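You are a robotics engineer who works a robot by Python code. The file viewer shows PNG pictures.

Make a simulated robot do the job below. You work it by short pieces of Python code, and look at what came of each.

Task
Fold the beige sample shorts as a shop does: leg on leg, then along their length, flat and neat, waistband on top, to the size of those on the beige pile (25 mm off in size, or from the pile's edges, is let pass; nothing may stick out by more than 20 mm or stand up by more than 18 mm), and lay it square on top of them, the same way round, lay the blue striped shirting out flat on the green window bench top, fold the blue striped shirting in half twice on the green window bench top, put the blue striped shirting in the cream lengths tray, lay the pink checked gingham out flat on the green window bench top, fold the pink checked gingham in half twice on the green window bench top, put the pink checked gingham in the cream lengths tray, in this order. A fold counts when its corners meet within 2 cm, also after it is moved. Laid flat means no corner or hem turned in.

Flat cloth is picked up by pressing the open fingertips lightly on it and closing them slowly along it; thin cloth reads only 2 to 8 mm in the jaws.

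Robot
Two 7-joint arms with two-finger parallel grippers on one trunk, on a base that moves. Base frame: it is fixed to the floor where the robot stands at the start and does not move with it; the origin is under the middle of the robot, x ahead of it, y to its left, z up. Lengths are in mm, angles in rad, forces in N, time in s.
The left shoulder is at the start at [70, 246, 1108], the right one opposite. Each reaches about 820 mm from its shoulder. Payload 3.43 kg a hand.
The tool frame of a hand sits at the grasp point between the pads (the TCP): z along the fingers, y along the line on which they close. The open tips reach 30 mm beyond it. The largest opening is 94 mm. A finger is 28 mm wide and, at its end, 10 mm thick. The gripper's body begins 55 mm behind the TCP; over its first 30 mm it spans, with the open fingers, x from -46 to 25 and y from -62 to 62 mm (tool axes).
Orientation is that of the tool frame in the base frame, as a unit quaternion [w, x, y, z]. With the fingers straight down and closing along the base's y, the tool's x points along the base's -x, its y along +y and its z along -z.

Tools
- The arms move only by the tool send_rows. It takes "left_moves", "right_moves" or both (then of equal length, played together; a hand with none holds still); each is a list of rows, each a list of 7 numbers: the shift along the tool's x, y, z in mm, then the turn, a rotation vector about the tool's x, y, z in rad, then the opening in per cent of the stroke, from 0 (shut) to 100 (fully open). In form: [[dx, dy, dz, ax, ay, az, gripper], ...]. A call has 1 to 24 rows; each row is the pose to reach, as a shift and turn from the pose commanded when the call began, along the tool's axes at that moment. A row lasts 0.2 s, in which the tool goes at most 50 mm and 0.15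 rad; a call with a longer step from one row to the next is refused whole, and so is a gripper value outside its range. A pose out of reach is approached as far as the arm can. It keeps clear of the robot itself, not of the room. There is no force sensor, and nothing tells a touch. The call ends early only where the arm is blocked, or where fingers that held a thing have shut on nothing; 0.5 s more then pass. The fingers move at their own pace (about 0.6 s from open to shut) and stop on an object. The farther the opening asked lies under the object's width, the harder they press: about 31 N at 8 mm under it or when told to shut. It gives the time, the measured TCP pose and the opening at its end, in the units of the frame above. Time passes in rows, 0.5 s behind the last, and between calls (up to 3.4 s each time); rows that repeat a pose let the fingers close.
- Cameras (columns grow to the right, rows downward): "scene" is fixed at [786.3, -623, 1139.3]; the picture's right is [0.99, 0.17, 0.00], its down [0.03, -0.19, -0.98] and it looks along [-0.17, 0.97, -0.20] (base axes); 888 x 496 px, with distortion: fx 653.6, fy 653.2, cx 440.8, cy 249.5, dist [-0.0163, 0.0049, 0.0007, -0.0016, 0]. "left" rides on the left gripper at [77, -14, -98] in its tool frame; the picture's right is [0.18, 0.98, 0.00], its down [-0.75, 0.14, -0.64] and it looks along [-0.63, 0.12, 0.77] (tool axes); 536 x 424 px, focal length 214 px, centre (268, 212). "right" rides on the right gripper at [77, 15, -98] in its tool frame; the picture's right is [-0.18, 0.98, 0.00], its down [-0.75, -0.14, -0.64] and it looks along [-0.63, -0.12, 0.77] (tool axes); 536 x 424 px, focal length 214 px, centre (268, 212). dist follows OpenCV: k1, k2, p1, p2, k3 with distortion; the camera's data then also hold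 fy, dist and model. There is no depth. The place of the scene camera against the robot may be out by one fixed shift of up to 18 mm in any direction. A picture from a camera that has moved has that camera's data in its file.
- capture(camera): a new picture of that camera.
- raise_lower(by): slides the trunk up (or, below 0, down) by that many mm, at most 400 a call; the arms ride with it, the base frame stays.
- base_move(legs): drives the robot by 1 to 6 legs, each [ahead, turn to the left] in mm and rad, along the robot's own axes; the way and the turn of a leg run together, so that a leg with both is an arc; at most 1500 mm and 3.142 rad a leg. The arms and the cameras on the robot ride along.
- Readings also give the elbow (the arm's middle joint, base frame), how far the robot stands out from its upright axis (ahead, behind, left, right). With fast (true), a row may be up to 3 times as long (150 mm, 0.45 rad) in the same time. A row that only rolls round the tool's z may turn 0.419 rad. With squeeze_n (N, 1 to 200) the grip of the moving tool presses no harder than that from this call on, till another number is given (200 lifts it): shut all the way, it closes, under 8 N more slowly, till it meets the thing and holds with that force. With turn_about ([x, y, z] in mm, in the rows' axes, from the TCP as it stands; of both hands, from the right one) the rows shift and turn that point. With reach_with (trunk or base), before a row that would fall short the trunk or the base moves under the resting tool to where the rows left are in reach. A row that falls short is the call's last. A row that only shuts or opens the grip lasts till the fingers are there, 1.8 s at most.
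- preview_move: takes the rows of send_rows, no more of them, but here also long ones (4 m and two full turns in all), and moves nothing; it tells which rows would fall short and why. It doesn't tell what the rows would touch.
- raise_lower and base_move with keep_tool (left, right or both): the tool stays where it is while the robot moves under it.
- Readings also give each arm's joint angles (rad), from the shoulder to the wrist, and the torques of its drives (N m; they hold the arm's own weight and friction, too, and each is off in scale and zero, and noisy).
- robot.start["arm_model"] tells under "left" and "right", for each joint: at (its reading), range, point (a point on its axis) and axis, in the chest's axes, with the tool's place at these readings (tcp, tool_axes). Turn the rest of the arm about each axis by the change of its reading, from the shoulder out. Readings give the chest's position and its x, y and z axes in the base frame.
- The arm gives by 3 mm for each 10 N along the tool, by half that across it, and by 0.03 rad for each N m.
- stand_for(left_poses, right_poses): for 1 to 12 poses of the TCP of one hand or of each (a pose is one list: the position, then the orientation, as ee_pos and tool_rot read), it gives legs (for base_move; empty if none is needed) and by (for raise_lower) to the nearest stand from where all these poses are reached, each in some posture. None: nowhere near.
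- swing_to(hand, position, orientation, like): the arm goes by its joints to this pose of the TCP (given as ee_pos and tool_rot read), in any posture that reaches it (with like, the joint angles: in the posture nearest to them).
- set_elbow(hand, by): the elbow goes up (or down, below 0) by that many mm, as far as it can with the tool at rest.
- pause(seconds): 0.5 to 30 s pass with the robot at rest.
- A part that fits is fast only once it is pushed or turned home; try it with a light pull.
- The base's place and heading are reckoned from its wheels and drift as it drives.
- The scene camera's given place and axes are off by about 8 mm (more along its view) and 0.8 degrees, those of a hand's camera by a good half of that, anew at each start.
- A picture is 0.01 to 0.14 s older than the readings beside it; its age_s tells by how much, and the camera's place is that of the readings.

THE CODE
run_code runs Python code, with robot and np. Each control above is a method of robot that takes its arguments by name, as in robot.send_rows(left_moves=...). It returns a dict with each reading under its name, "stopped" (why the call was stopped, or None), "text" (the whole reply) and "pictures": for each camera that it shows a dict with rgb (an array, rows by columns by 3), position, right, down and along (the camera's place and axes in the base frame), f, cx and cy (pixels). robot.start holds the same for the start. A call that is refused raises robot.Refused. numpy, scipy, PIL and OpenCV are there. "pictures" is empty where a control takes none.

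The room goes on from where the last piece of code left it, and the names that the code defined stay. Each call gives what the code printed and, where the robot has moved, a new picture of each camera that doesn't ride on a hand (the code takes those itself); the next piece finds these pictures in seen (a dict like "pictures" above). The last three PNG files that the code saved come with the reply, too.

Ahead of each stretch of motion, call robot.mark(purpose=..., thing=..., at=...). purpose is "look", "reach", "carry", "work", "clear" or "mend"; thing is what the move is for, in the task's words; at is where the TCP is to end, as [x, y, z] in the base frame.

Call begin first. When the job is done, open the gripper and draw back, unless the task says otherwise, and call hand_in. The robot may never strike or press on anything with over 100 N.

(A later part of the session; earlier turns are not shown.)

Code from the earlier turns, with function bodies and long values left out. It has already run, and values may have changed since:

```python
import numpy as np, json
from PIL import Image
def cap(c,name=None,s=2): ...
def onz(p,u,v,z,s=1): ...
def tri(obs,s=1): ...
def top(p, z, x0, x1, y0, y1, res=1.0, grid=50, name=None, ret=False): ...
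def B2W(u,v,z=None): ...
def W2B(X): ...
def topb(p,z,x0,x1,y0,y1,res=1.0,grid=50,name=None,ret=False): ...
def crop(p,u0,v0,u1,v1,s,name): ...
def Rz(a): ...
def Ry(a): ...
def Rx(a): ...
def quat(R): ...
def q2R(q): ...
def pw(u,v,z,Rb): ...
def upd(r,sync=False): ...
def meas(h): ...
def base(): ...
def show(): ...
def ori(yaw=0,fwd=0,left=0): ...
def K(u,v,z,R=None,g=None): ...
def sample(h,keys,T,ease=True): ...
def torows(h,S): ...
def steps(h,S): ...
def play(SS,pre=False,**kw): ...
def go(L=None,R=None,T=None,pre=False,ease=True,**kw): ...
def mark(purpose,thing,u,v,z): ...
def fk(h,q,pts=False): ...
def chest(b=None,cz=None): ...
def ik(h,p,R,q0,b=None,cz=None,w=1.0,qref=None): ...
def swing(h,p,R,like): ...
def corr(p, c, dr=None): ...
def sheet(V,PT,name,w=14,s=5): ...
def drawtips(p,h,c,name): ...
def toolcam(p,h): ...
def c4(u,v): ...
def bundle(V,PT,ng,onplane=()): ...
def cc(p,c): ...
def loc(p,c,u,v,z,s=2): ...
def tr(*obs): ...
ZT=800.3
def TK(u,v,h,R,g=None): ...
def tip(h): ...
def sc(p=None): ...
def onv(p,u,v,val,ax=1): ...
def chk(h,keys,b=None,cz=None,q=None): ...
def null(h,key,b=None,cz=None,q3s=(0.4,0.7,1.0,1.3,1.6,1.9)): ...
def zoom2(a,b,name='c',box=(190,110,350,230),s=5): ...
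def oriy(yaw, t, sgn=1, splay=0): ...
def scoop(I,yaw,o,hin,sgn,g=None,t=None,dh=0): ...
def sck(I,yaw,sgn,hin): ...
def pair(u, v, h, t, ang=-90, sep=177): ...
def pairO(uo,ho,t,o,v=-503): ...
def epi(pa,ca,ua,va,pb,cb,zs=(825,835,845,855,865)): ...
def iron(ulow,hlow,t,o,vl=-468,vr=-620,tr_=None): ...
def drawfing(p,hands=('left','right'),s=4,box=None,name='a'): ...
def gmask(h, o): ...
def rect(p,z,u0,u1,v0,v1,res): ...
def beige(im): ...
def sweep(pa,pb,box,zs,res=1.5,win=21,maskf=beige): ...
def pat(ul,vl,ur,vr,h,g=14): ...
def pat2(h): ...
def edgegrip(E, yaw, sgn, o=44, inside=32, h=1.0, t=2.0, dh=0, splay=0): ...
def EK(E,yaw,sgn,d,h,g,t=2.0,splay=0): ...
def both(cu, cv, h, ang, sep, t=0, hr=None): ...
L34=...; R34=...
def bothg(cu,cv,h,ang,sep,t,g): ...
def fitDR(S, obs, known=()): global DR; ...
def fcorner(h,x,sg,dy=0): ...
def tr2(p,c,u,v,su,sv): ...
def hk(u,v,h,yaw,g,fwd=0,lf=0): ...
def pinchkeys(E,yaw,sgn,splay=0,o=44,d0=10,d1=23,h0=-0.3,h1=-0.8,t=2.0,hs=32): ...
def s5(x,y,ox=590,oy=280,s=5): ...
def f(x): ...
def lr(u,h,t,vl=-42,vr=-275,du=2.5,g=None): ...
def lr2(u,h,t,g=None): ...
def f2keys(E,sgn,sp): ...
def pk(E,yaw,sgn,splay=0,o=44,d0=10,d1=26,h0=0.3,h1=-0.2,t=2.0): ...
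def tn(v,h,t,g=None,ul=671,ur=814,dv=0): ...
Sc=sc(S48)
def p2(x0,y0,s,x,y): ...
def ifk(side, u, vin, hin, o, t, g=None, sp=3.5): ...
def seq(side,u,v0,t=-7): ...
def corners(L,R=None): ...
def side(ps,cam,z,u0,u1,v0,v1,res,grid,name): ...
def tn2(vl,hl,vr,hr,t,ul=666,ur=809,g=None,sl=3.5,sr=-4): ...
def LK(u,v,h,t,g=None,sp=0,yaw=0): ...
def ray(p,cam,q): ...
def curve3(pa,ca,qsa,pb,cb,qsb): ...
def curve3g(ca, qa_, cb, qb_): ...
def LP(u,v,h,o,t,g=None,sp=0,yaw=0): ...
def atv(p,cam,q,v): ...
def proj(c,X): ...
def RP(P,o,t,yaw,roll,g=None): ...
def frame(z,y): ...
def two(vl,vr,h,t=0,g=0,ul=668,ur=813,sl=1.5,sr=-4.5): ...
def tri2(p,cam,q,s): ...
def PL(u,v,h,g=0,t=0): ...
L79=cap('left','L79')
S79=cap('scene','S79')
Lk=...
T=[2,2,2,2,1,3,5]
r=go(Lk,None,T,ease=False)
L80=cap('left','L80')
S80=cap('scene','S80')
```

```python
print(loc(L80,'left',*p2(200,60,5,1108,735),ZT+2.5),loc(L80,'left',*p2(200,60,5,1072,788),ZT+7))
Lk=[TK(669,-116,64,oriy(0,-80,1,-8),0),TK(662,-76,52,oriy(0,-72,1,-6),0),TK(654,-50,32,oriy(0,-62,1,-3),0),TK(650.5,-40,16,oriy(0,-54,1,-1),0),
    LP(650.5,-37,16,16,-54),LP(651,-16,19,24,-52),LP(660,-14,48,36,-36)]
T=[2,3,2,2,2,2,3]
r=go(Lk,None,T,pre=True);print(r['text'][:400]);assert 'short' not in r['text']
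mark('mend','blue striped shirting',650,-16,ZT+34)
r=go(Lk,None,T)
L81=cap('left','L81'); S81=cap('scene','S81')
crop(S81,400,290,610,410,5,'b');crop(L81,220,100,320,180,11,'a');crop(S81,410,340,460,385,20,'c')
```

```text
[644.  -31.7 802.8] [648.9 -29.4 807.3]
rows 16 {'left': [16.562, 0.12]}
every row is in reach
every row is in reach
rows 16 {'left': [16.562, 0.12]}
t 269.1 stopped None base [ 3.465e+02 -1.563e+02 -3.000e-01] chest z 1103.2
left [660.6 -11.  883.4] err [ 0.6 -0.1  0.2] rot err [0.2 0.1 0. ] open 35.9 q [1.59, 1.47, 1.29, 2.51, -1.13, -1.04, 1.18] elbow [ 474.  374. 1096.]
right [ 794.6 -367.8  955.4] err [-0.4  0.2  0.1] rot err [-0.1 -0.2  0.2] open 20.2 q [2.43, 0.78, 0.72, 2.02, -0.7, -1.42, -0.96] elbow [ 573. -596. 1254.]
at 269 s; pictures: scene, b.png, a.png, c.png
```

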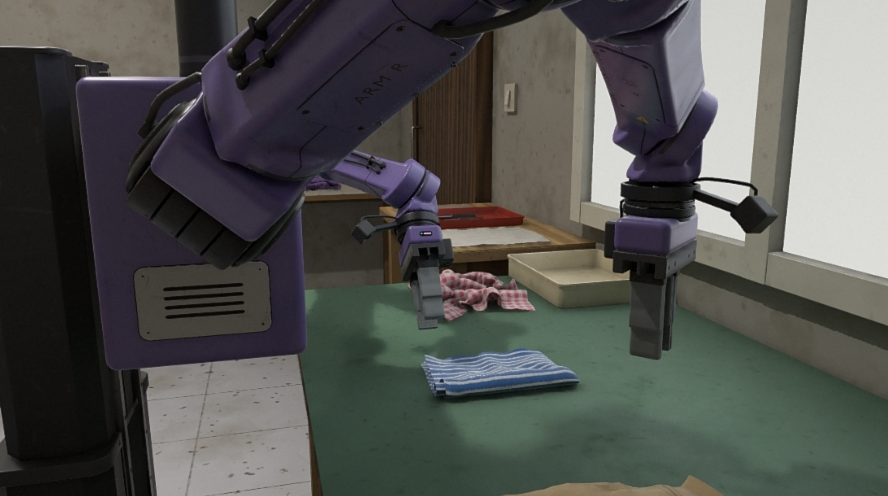

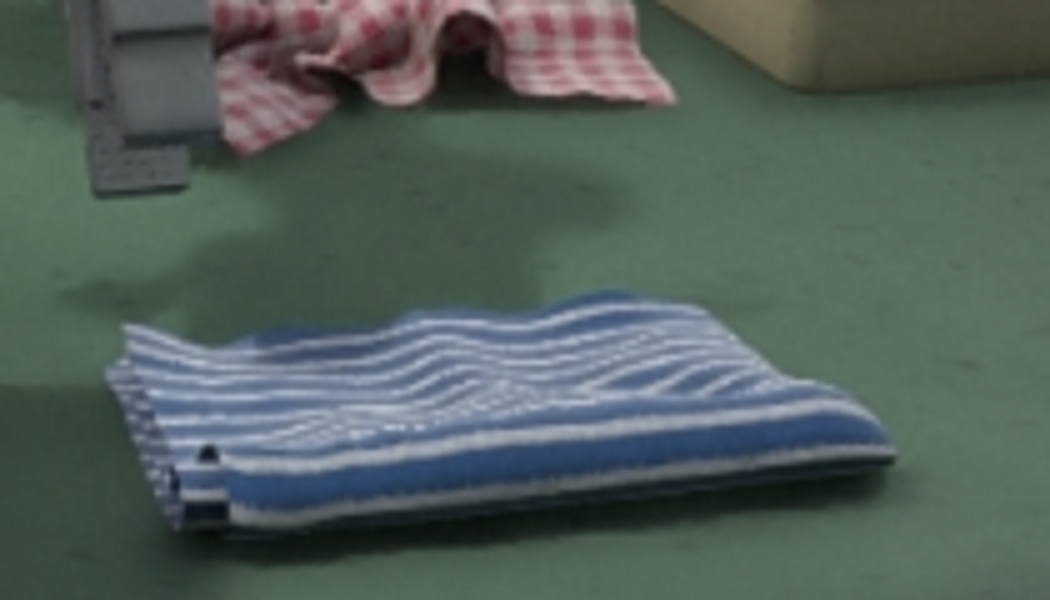

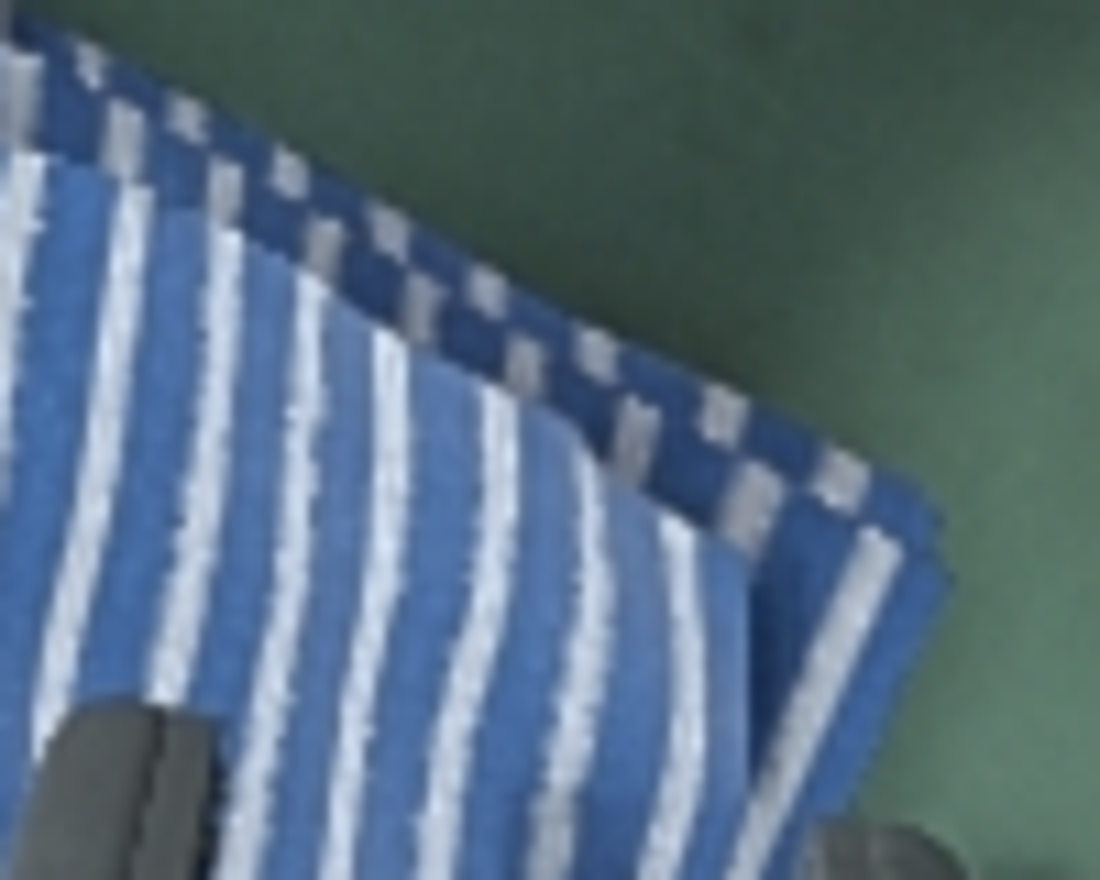

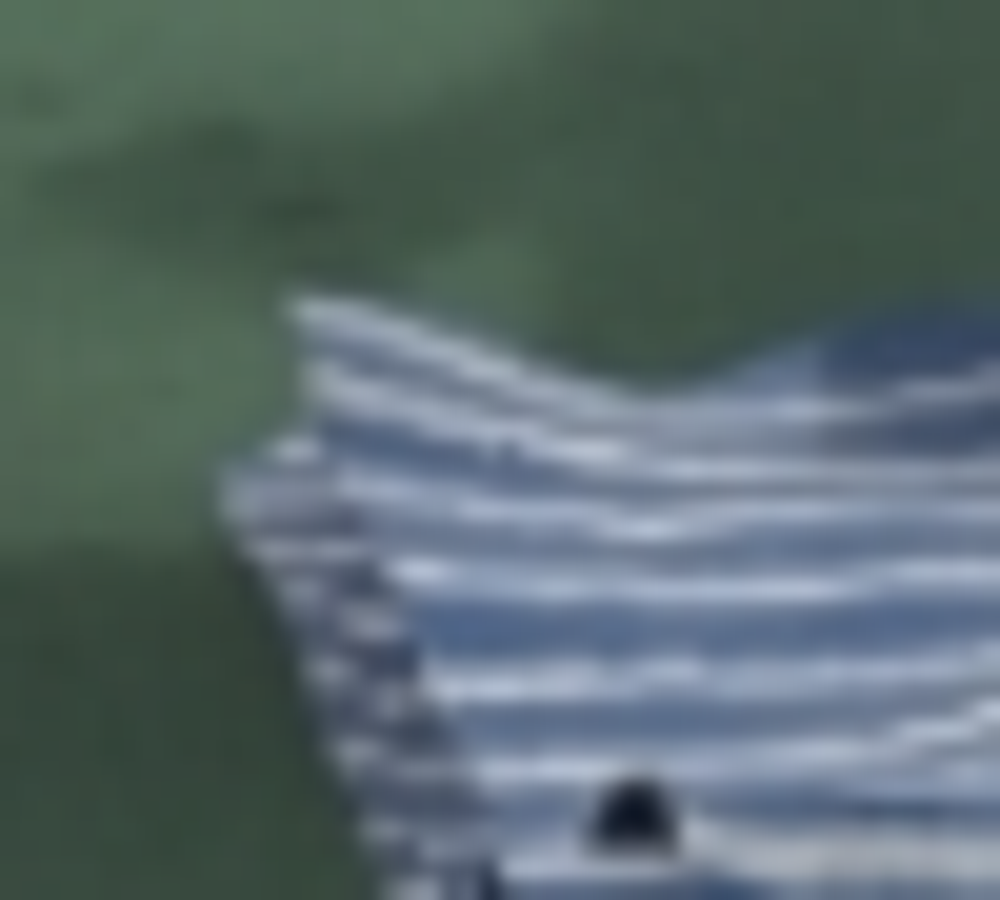

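```python
q=p2(220,100,11,748,570); s=(410+285/20,340+300/20)
print(q,s)
print(tri2(L81,'left',q,s))
```

```text
(576.0, 303.6363636363636) (424.25, 355.0)
(array([645.3, -37.3, 817.8]), [2.5, 2.5])
at 269 s; pictures: none, as the robot has not moved
```

```python
S82=cap('scene','S82');L82=cap('left','L82');R82=cap('right','R82')
print(tip('left'),tip('right'))
```

```text
[660.5 -28.6  58.8] [ 794.7 -367.9  125.1]
at 269 s; pictures: S82.png, L82.png, R82.png
```

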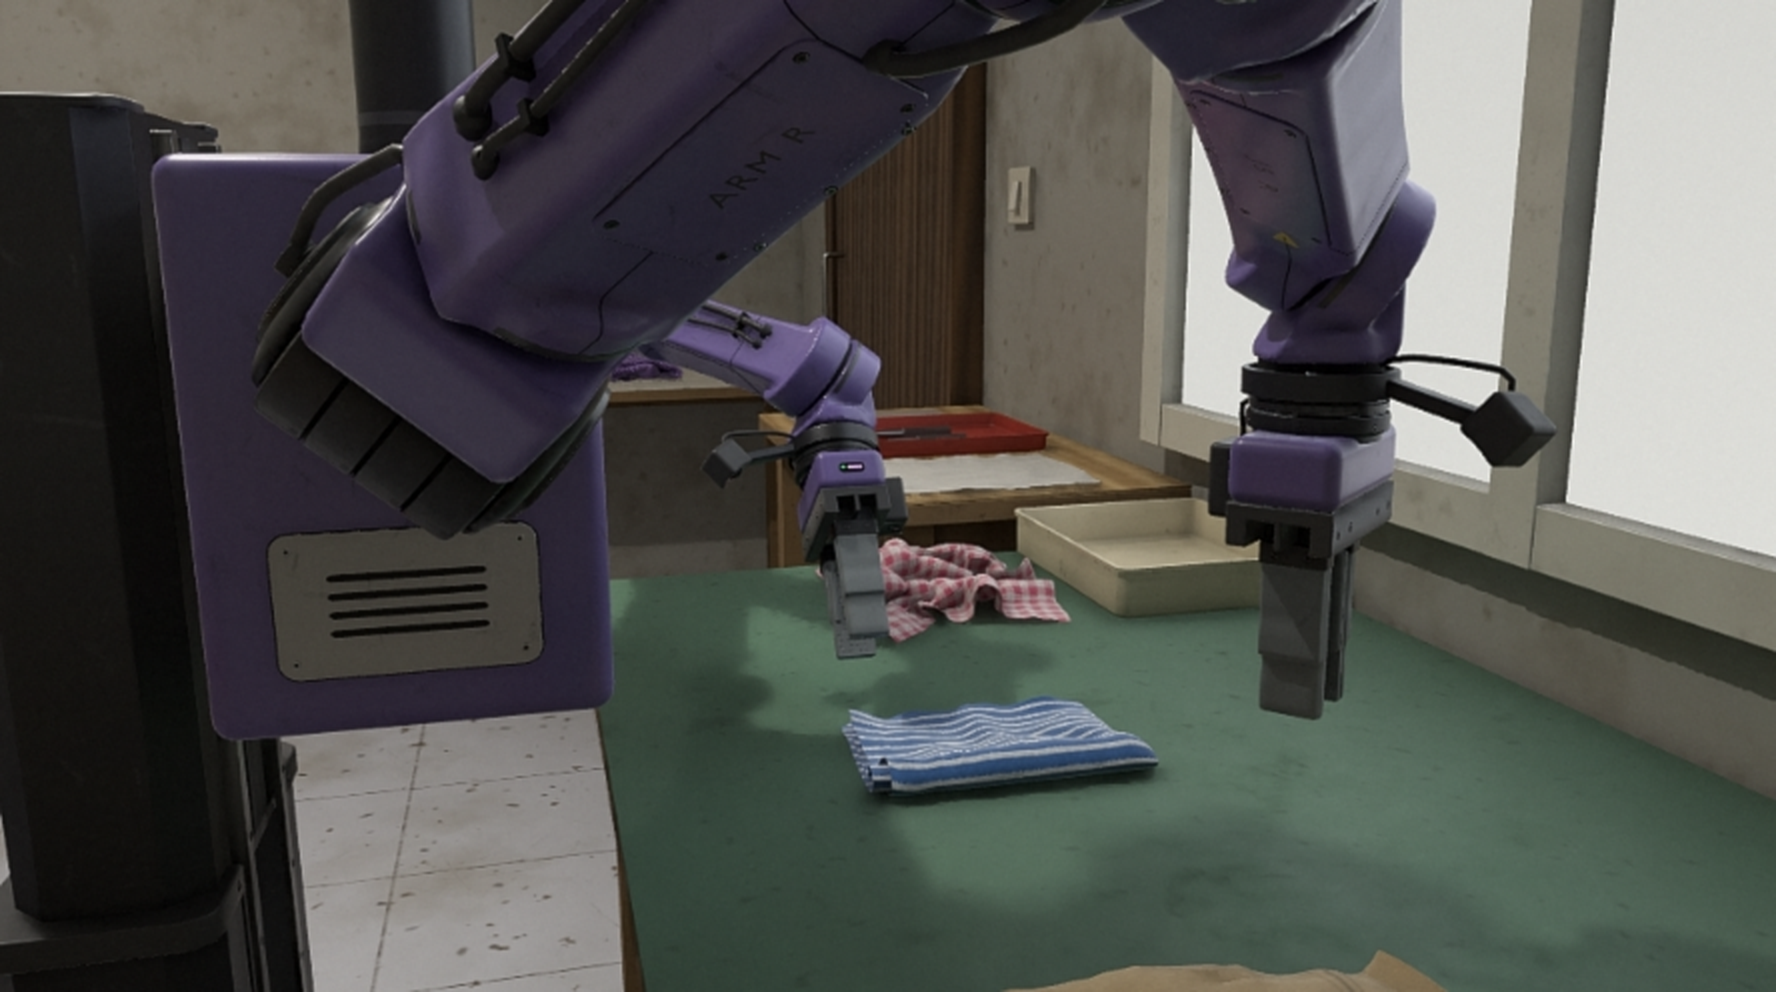

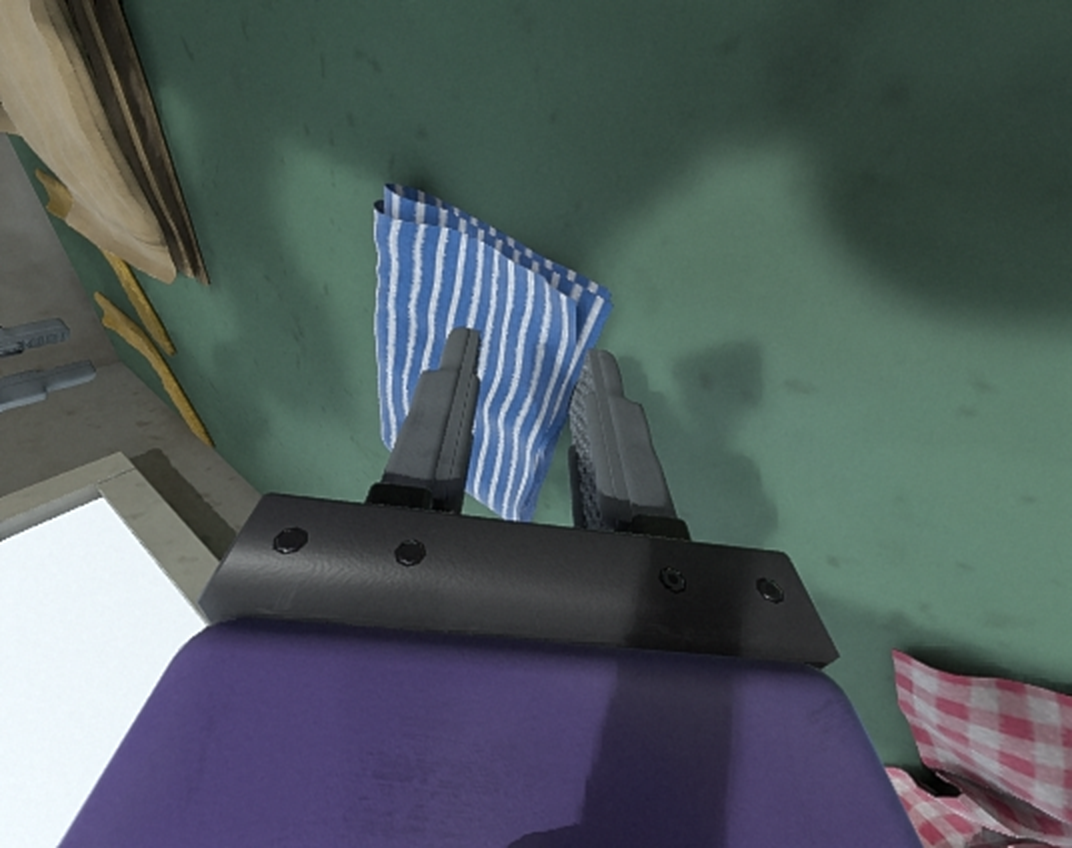

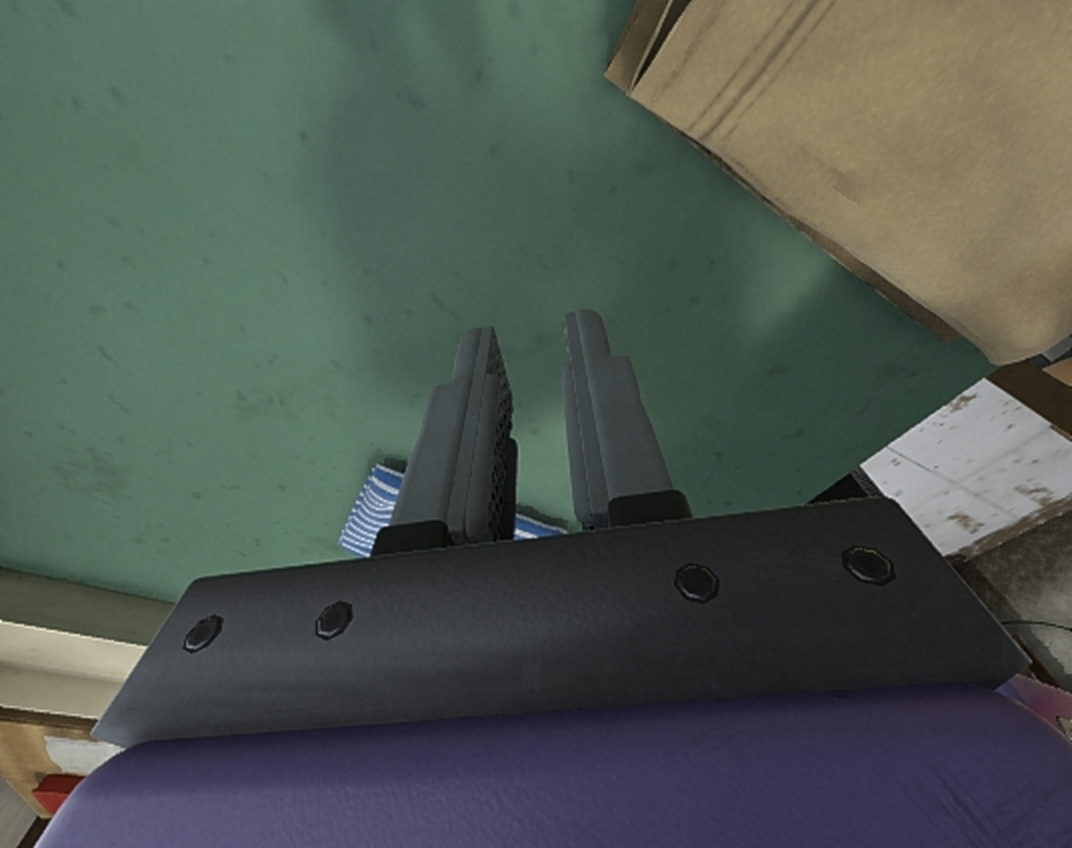

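```python
names=[k for k,v in globals().items() if isinstance(v,dict) and 'rgb' in v]
print(names)
crop(S81,490,230,700,320,8,'a')
crop(robot.start['pictures']['scene'],490,230,700,320,8,'b')
# which hand pictures see the tray?
Tc=B2W(1060,290,ZT+30)
for k in names:
    p=globals()[k]
    if p['rgb'].shape[1]==536:
        d=Tc-np.array(p['position']);z=d@np.array(p['along'])
        if z>0:
            x=p['f']*(d@np.array(p['right']))/z+268;y=p['f']*(d@np.array(p['down']))/z+212
            if 20<x<516 and 10<y<400: print(k,round(x),round(y),round(np.linalg.norm(d)))
```

```text
['L0', 'R0', 'S0', 'L1', 'R1', 'S1', 'R2', 'L2', 'L3', 'R3', 'L4', 'R4', 'L5', 'R5', 'L6', 'R6', 'L7', 'R7', 'L8', 'R8', 'L9', 'R9', 'L10', 'R10', 'S10', 'Sc', 'L11', 'R11', 'L12', 'R12', 'L13', 'R13', 'L14', 'R14', 'L15', 'R15', 'L16', 'R16', 'L17', 'R17', 'S17', 'L18', 'R18', 'L19', 'R19', 'L20', 'R20', 'L21', 'R21', 'L22', 'R22', 'L23', 'R23', 'L24', 'R24', 'L25', 'R25', 'L26', 'R26', 'L27', 'R27', 'L28', 'R28', 'S28', 'La', 'Ra', 'L29', 'R29', 'S29', 'L30', 'R30', 'L31', 'R31', 'L32', 'R32', 'L33', 'R33', 'L34', 'R34', 'S34', 'L35', 'R35', 'S35', 'L36', 'R36', 'L37', 'R37', 'S37', 'L38', 'R38', 'S38', 'L39', 'R39', 'L40', 'R40', 'L41', 'R41', 'S42', 'L42', 'R42', 'L43', 'R43', 'L44', 'R44', 'S45', 'L45', 'R45', 'L46', 'R46', 'S46', 'L47', 'R47', 'S47', 'L48', 'R48', 'S48', 'L49', 'R49', 'S49', 'L50', 'R50', 'S50', 'L51', 'R51', 'S51', 'L52', 'S52', 'L53', 'S53', 'L54', 'S54', 'L55', 'S55', 'R55', 'L56', 'R56', 'S56', 'L57', 'R57', 'S57', 'L58', 'R58', 'S58', 'L59', 'R59', 'S59', 'L60', 'R60', 'S60', 'L61', 'S61', 'L62', 'S62', 'L63', 'R63', 'S63', 'L64', 'R64', 'S64', 'L65', 'R65', 'S65', 'L66', 'S66', 'L67', 'S67', 'L68', 'R68', 'S68', 'L69', 'R69', 'S69', 'L70', 'S70', 'L71', 'S71', 'L72',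 'R72', 'S72', 'L73', 'R73', 'S73', 'L74', 'R74', 'S74', 'L75', 'R75', 'S75', 'L76', 'S76', 'L77', 'S77', 'L78', 'S78', 'L79', 'S79', 'L80', 'S80', 'L81', 'S81', 'S82', 'L82', 'R82']
L0 326 289 713
L1 226 303 774
R1 425 285 879
R3 172 392 861
R4 170 399 859
R5 170 397 860
R6 132 361 971
R7 207 360 836
R10 50 313 791
L11 481 331 833
L12 500 345 852
L13 497 350 833
L14 399 292 707
L15 393 293 706
L16 349 369 531
L17 366 289 623
L18 396 321 643
L19 430 350 617
L20 395 310 615
L21 350 242 688
R22 123 276 1077
R23 240 323 1190
R24 236 316 1212
R25 206 358 1204
R26 241 369 1057
R27 238 390 1045
R28 233 353 1162
R29 192 373 1173
R30 248 377 1198
L31 262 313 613
L32 205 385 644
L33 198 399 641
L34 417 96 640
R34 171 188 704
R35 266 229 813
R36 165 373 776
R37 169 361 792
R38 279 375 670
R40 180 361 763
R41 168 373 769
R42 176 355 774
L43 484 354 765
L44 484 367 750
L48 356 328 598
L49 387 382 583
L50 398 395 588
L51 407 391 604
L55 408 385 605
L75 391 357 607
L76 398 363 615
L79 389 362 610
R82 37 323 793
at 269 s; pictures: a.png, b.png
```

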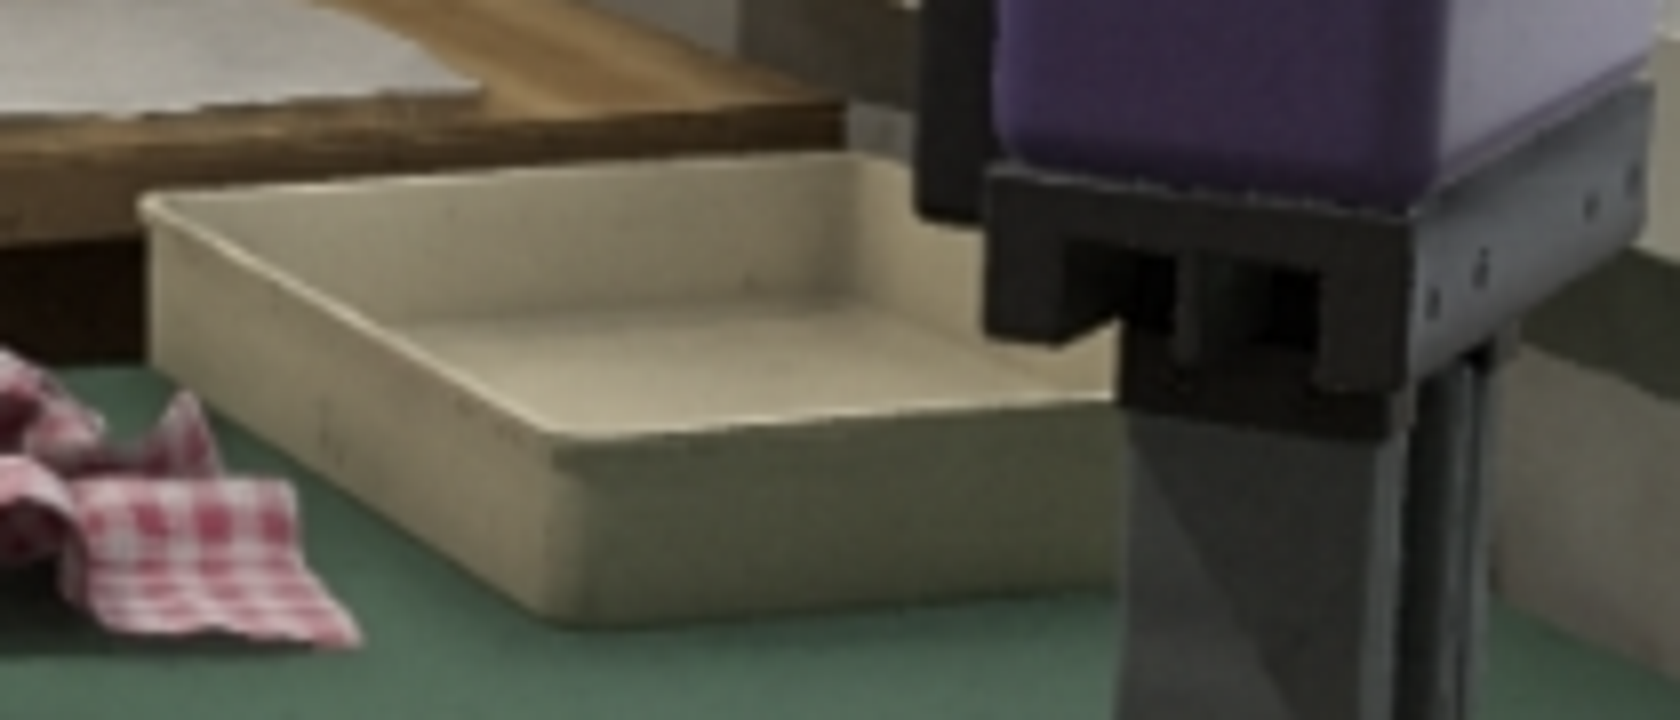

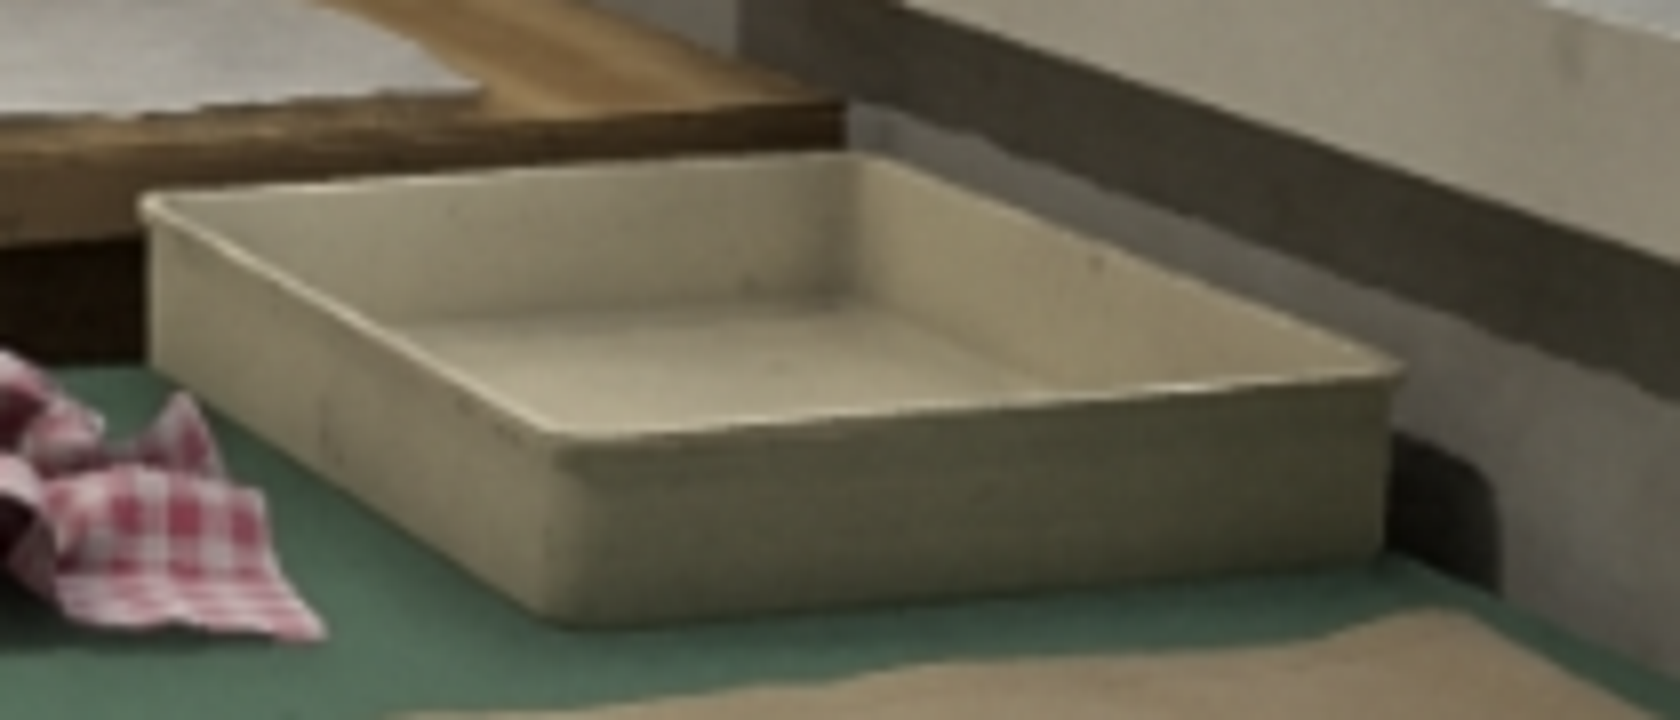

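```python
def sp_(x,y,z,x0=490,y0=230,s=8): 
    return W2B(onz(Sc,2*(x0+x/s)-.5,2*(y0+y/s)-.5,ZT+z,2)).round(1)
print('bottom',sp_(555,630,0),sp_(1385,560,0),sp_(148,368,0))
for z in (55,60,65):
    print(z,[sp_(*q,z)[:2].tolist() for q in [(545,440),(1408,372),(138,197),(858,150)]])
for k in ('L34','R34','R35'):
    Image.fromarray(globals()[k]['rgb']).resize((1072,848),Image.LANCZOS).save(k+'.png')
```

```text
bottom [947.2 172.8 800.3] [1164.5  172.   800.3] [943.5 439.  800.3]
55 [[928.6, 140.3], [1148.0, 142.5], [930.6, 413.2], [1147.9, 416.2]]
60 [[920.5, 122.7], [1136.3, 124.8], [922.5, 390.9], [1136.1, 393.9]]
65 [[912.5, 105.0], [1124.5, 107.2], [914.4, 368.7], [1124.4, 371.5]]
at 269 s; pictures: L34.png, R34.png, R35.png
```

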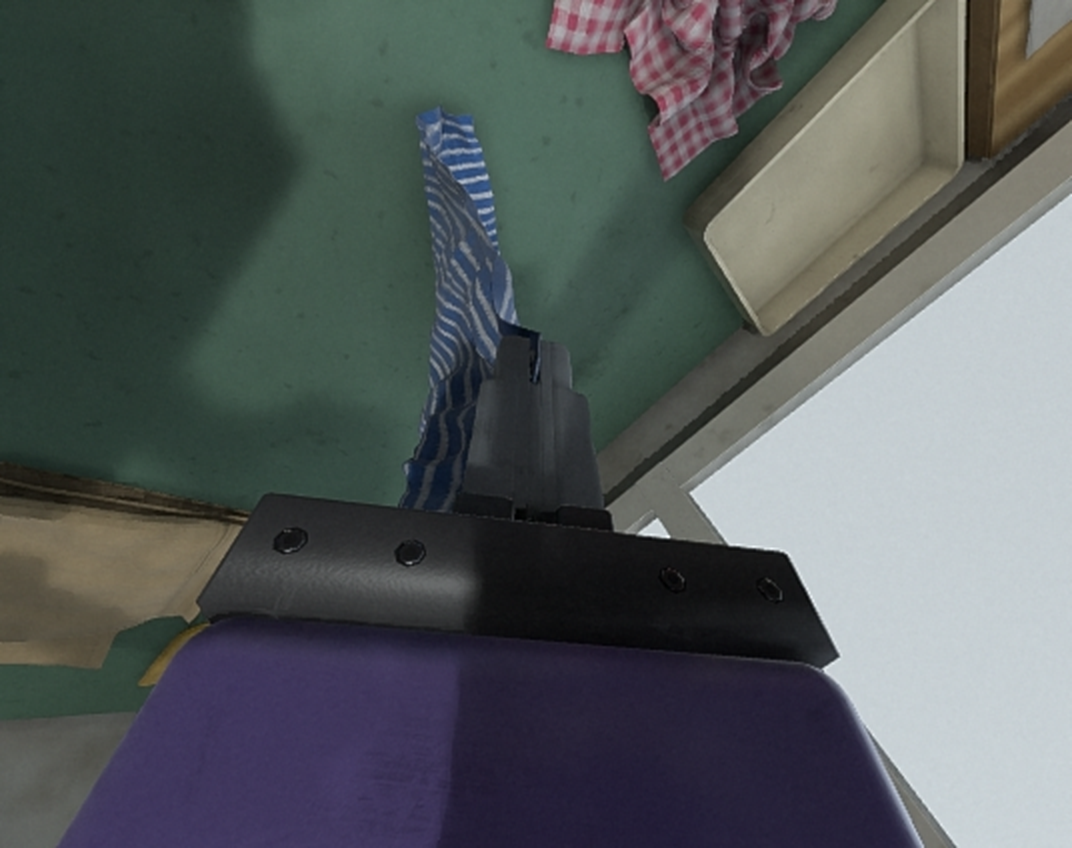

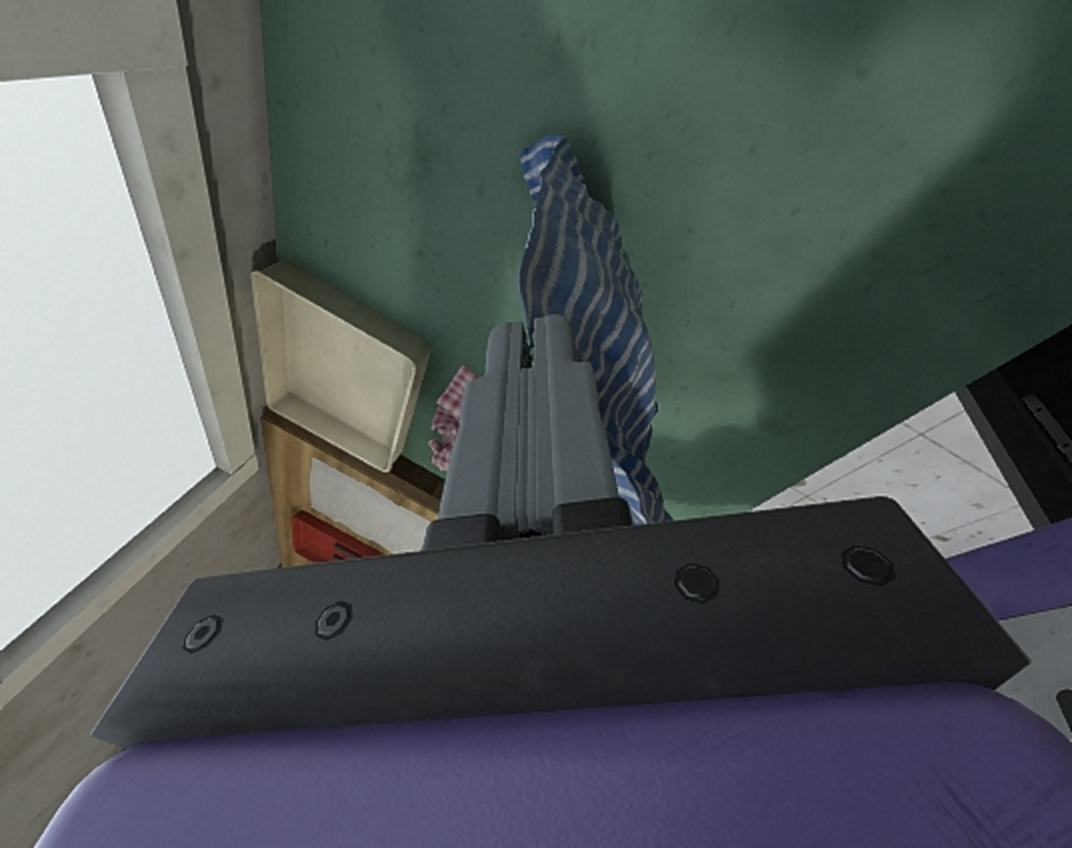

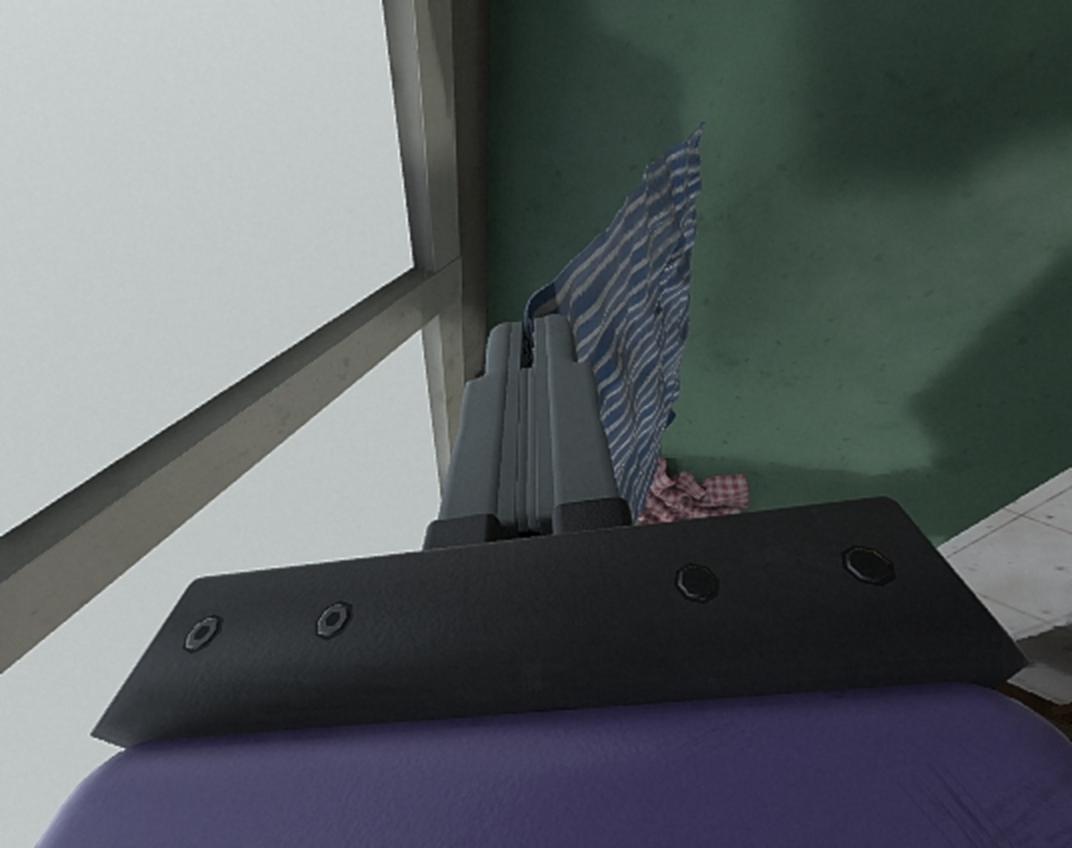

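```python
def s2(x,y,x0=490,y0=230,s=8): return (2*(x0+x/s)-.5,2*(y0+y/s)-.5)
rim={'nl':((545,440),(703,232),(414,366)),'nr':((1408,372),(762,335),(251,273)),'fl':((138,197),None,(388,472)),'fr':((858,150),(965,163),(264,408))}
for k,(s,l,r_) in rim.items():
    obs=[(Sc,*s2(*s)),(cc(R34,'right'),*r_)]+([(cc(L34,'left'),*l)] if l else [])
    X,res=tri(obs,2);print(k,W2B(X).round(1),res)
print(loc(L34,'left',683,217,ZT),loc(R34,'right',430,351,ZT),loc(R34,'right',277,261,ZT))
```

```text
nl [940.7 156.  853.4] [5.5, 5.1, 2.8]
nr [1156.8  155.5  852.8] [1.2, 7.0, 5.9]
fl [941.1 433.  849. ] [3.5, 3.5]
fr [1161.7  432.7  851.3] [4.5, 7.8, 5.2]
[952.3 159.6 800.3] [949.7 178.5 800.3] [1175.2  178.1  800.3]
at 269 s; pictures: none, as the robot has not moved
```

```python
topb(cc(L82,'left'),ZT+8,610,860,-220,0,0.3,20,'a')
I=(733,-139)
hov=scoop(I,0,56,34,1,t=5)
r=go(L=[hov],T=[6],pre=True)
keys=[hov,scoop(I,0,56,4,1),scoop(I,0,16,4,1,t=19),LK(733,-140,180,0),LK(1000,150,190,0,yaw=-60),LK(1115,290,120,0,yaw=-90),LK(1115,290,110,20,yaw=-90),LK(1095,290,100,35,yaw=-90),LK(1020,290,10,28,yaw=-90)]
chk('left',keys)
```

```text
rows 6 {'left': [36.316, 0.148]}
every row is in reach
left [ 733. -170.  862.] q [ 1.87  0.21  1.16  1.86 -0.94 -1.48  1.98] err 0.0 elbow [ 697.  123. 1178.]
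left [ 733. -169.  832.] q [ 1.81  0.2   1.12  1.84 -1.02 -1.43  1.98] err 0.0 elbow [ 702.  119. 1161.]
left [ 733. -156.  830.] q [ 1.87  0.04  1.05  1.73 -0.84 -1.63  2.05] err 0.0 elbow [ 699.   73. 1174.]
left [ 733. -140. 1010.] q [ 2.12  0.44  1.34  1.95 -0.59 -1.69  1.93] err 0.0 elbow [ 656.  184. 1240.]
left [1000.  150. 1020.] q [ 1.77  0.55  1.52  0.83 -0.74 -2.15 -0.02] err 0.0 elbow [ 675.  215. 1155.]
left [1115.  290.  950.] q [ 1.61  0.39  1.71  0.19 -1.17 -1.79 -1.2 ] err 84.2 elbow [ 697.  170. 1118.]
left [1105.  290.  938.] q [ 1.57  0.42  1.72  0.19 -1.22 -1.45 -1.39] err 23.0 elbow [ 695.  179. 1108.]
left [1078.  290.  925.] q [ 1.53  0.39  1.75  0.06 -1.18 -1.2  -1.63] err 34.2 elbow [ 697.  171. 1098.]
left [1006.  290.  837.] q [ 1.39  0.42  1.74  0.06 -1.12 -1.26 -1.66] err 69.5 elbow [ 691.  180. 1059.]
at 269 s; pictures: scene, a.png
```

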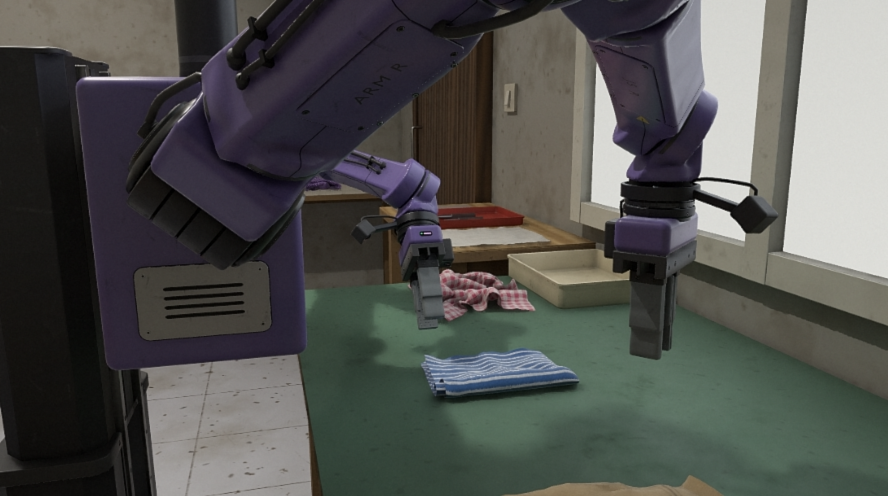

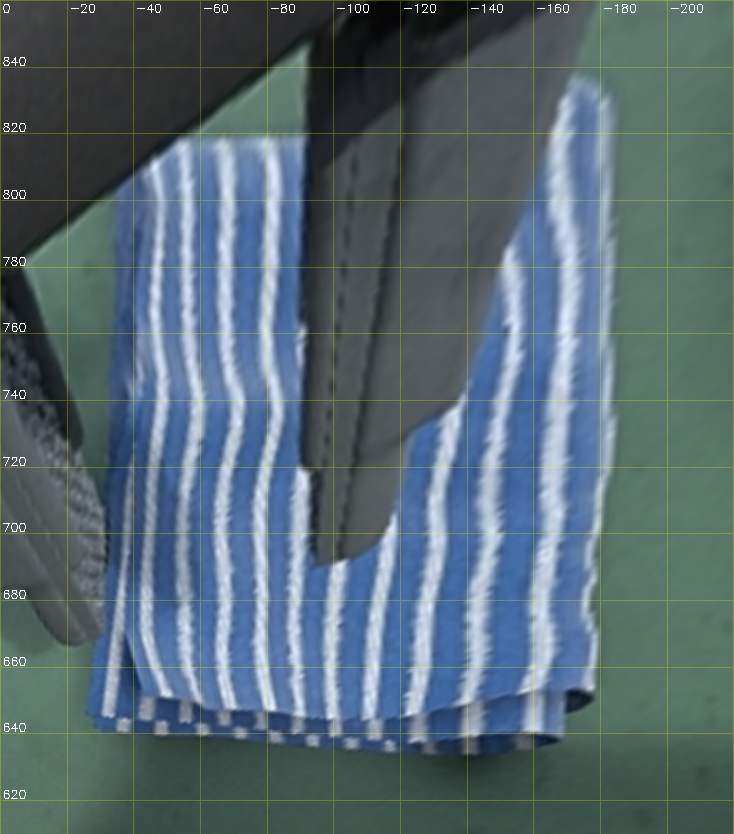

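```python
print(base())
q0=np.array([1.9,0.5,1.5,1.3,-0.7,-1.8,-0.5])
ks=[LK(1110,290,150,0,yaw=-90),LK(1115,290,110,0,yaw=-90),LK(1110,290,105,15,yaw=-90),LK(1020,290,10,28,yaw=-90)]
for b in [(346.5,-156.3,-0.3),(420,-156.3,-0.3),(346.5,-156.3,-20),(400,-160,-10),(440,-156.3,-0.3)]:
    print(b)
    for k in ks: chk('left',[k],b=b,q=q0)
```

```text
[ 3.46468990e+02 -1.56321652e+02 -3.28476825e-01]
(346.5, -156.3, -0.3)
left [1110.  290.  980.] q [ 1.69  0.39  1.37  0.19 -0.84 -1.82 -1.19] err 82.0 elbow [ 696.  170. 1131.]
left [1115.  290.  940.] q [ 1.63  0.38  1.34  0.19 -0.84 -1.73 -1.23] err 83.9 elbow [ 697.  170. 1114.]
left [1102.  290.  934.] q [ 1.61  0.41  1.39  0.19 -0.91 -1.5  -1.36] err 33.8 elbow [ 695.  177. 1108.]
left [1006.  290.  837.] q [ 1.53  1.03  1.33  1.22 -1.36 -0.97 -1.07] err 0.0 elbow [ 593.  321. 1089.]
(420, -156.3, -0.3)
left [1110.  290.  980.] q [ 1.69  0.42  1.44  0.19 -0.82 -1.99 -1.14] err 22.9 elbow [ 767.  179. 1133.]
left [1115.  290.  940.] q [ 1.63  0.42  1.43  0.19 -0.84 -1.89 -1.19] err 24.5 elbow [ 768.  179. 1115.]
left [1102.  290.  934.] q [ 1.67  0.78  1.4   0.81 -1.01 -1.53 -1.09] err 0.0 elbow [ 718.  271. 1121.]
left [1006.  290.  837.] q [ 1.58  1.29  1.29  1.59 -1.51 -0.98 -0.91] err 0.0 elbow [ 601.  359. 1096.]
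(346.5, -156.3, -20)
left [1110.  290.  980.] q [ 1.73  0.82  1.4   0.19 -0.85 -1.97 -1.21] err 29.6 elbow [ 766.  156. 1133.]
left [1115.  290.  940.] q [ 1.65  0.82  1.4   0.19 -0.85 -1.88 -1.25] err 31.1 elbow [ 768.  156. 1115.]
left [1102.  290.  934.] q [ 1.7   1.13  1.38  0.71 -1.   -1.55 -1.19] err 0.0 elbow [ 722.  235. 1117.]
left [1006.  290.  837.] q [ 1.66  1.67  1.22  1.52 -1.44 -0.97 -1.05] err 0.0 elbow [ 595.  325. 1093.]
(400, -160, -10)
left [1110.  290.  980.] q [ 1.71  0.62  1.43  0.19 -0.82 -2.02 -1.16] err 12.0 elbow [ 783.  170. 1134.]
left [1115.  290.  940.] q [ 1.64  0.62  1.42  0.19 -0.83 -1.92 -1.21] err 13.4 elbow [ 785.  170. 1116.]
left [1102.  290.  934.] q [ 1.7   1.06  1.39  0.93 -1.04 -1.54 -1.07] err 0.0 elbow [ 718.  275. 1120.]
left [1006.  290.  837.] q [ 1.63  1.54  1.24  1.64 -1.5  -0.97 -0.96] err 0.0 elbow [ 599.  348. 1096.]
(440, -156.3, -0.3)
left [1110.  290.  980.] q [ 1.7   0.43  1.44  0.19 -0.79 -2.03 -1.12] err 7.0 elbow [ 786.  182. 1134.]
left [1115.  290.  940.] q [ 1.63  0.43  1.43  0.19 -0.82 -1.93 -1.18] err 8.4 elbow [ 787.  181. 1116.]
left [1102.  290.  934.] q [ 1.69  0.89  1.4   0.99 -1.04 -1.53 -1.02] err 0.0 elbow [ 717.  294. 1123.]
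left [1006.  290.  837.] q [ 1.59  1.35  1.28  1.67 -1.54 -0.98 -0.88] err 0.0 elbow [ 603.  366. 1096.]
at 269 s; pictures: none, as the robot has not moved
```

```python
mark('reach','blue striped shirting',733,-160,ZT+34)
I=(733,-139)
hov=scoop(I,0,56,30,1,t=5)
r=go(L=[hov],T=[7])
L83=cap('left','L83');S83=cap('scene');crop(S83,400,300,620,420,7,'S83');R83=cap('right','x')
topb(cc(L83,'left'),ZT+12,610,860,-220,0,0.3,20,'a')
```

```text
rows 7 {'left': [31.374, 0.127]}
t 271.0 stopped None base [ 3.465e+02 -1.563e+02 -3.000e-01] chest z 1103.8
left [ 733.3 -169.   858.6] err [0.3 0.5 0.9] rot err [-0.   0.2  0.1] open 55.9 q [1.73, 0.26, 1.27, 1.85, -1.0, -1.64, 2.05] elbow [ 701.  135. 1140.]
right [ 794.5 -367.4  955.5] err [-0.5  0.6  0.2] rot err [-0.1 -0.2  0.2] open 20.2 q [2.43, 0.78, 0.72, 2.02, -0.7, -1.42, -0.96] elbow [ 573. -596. 1254.]
at 271 s; pictures: scene, S83.png, x.png, a.png
```

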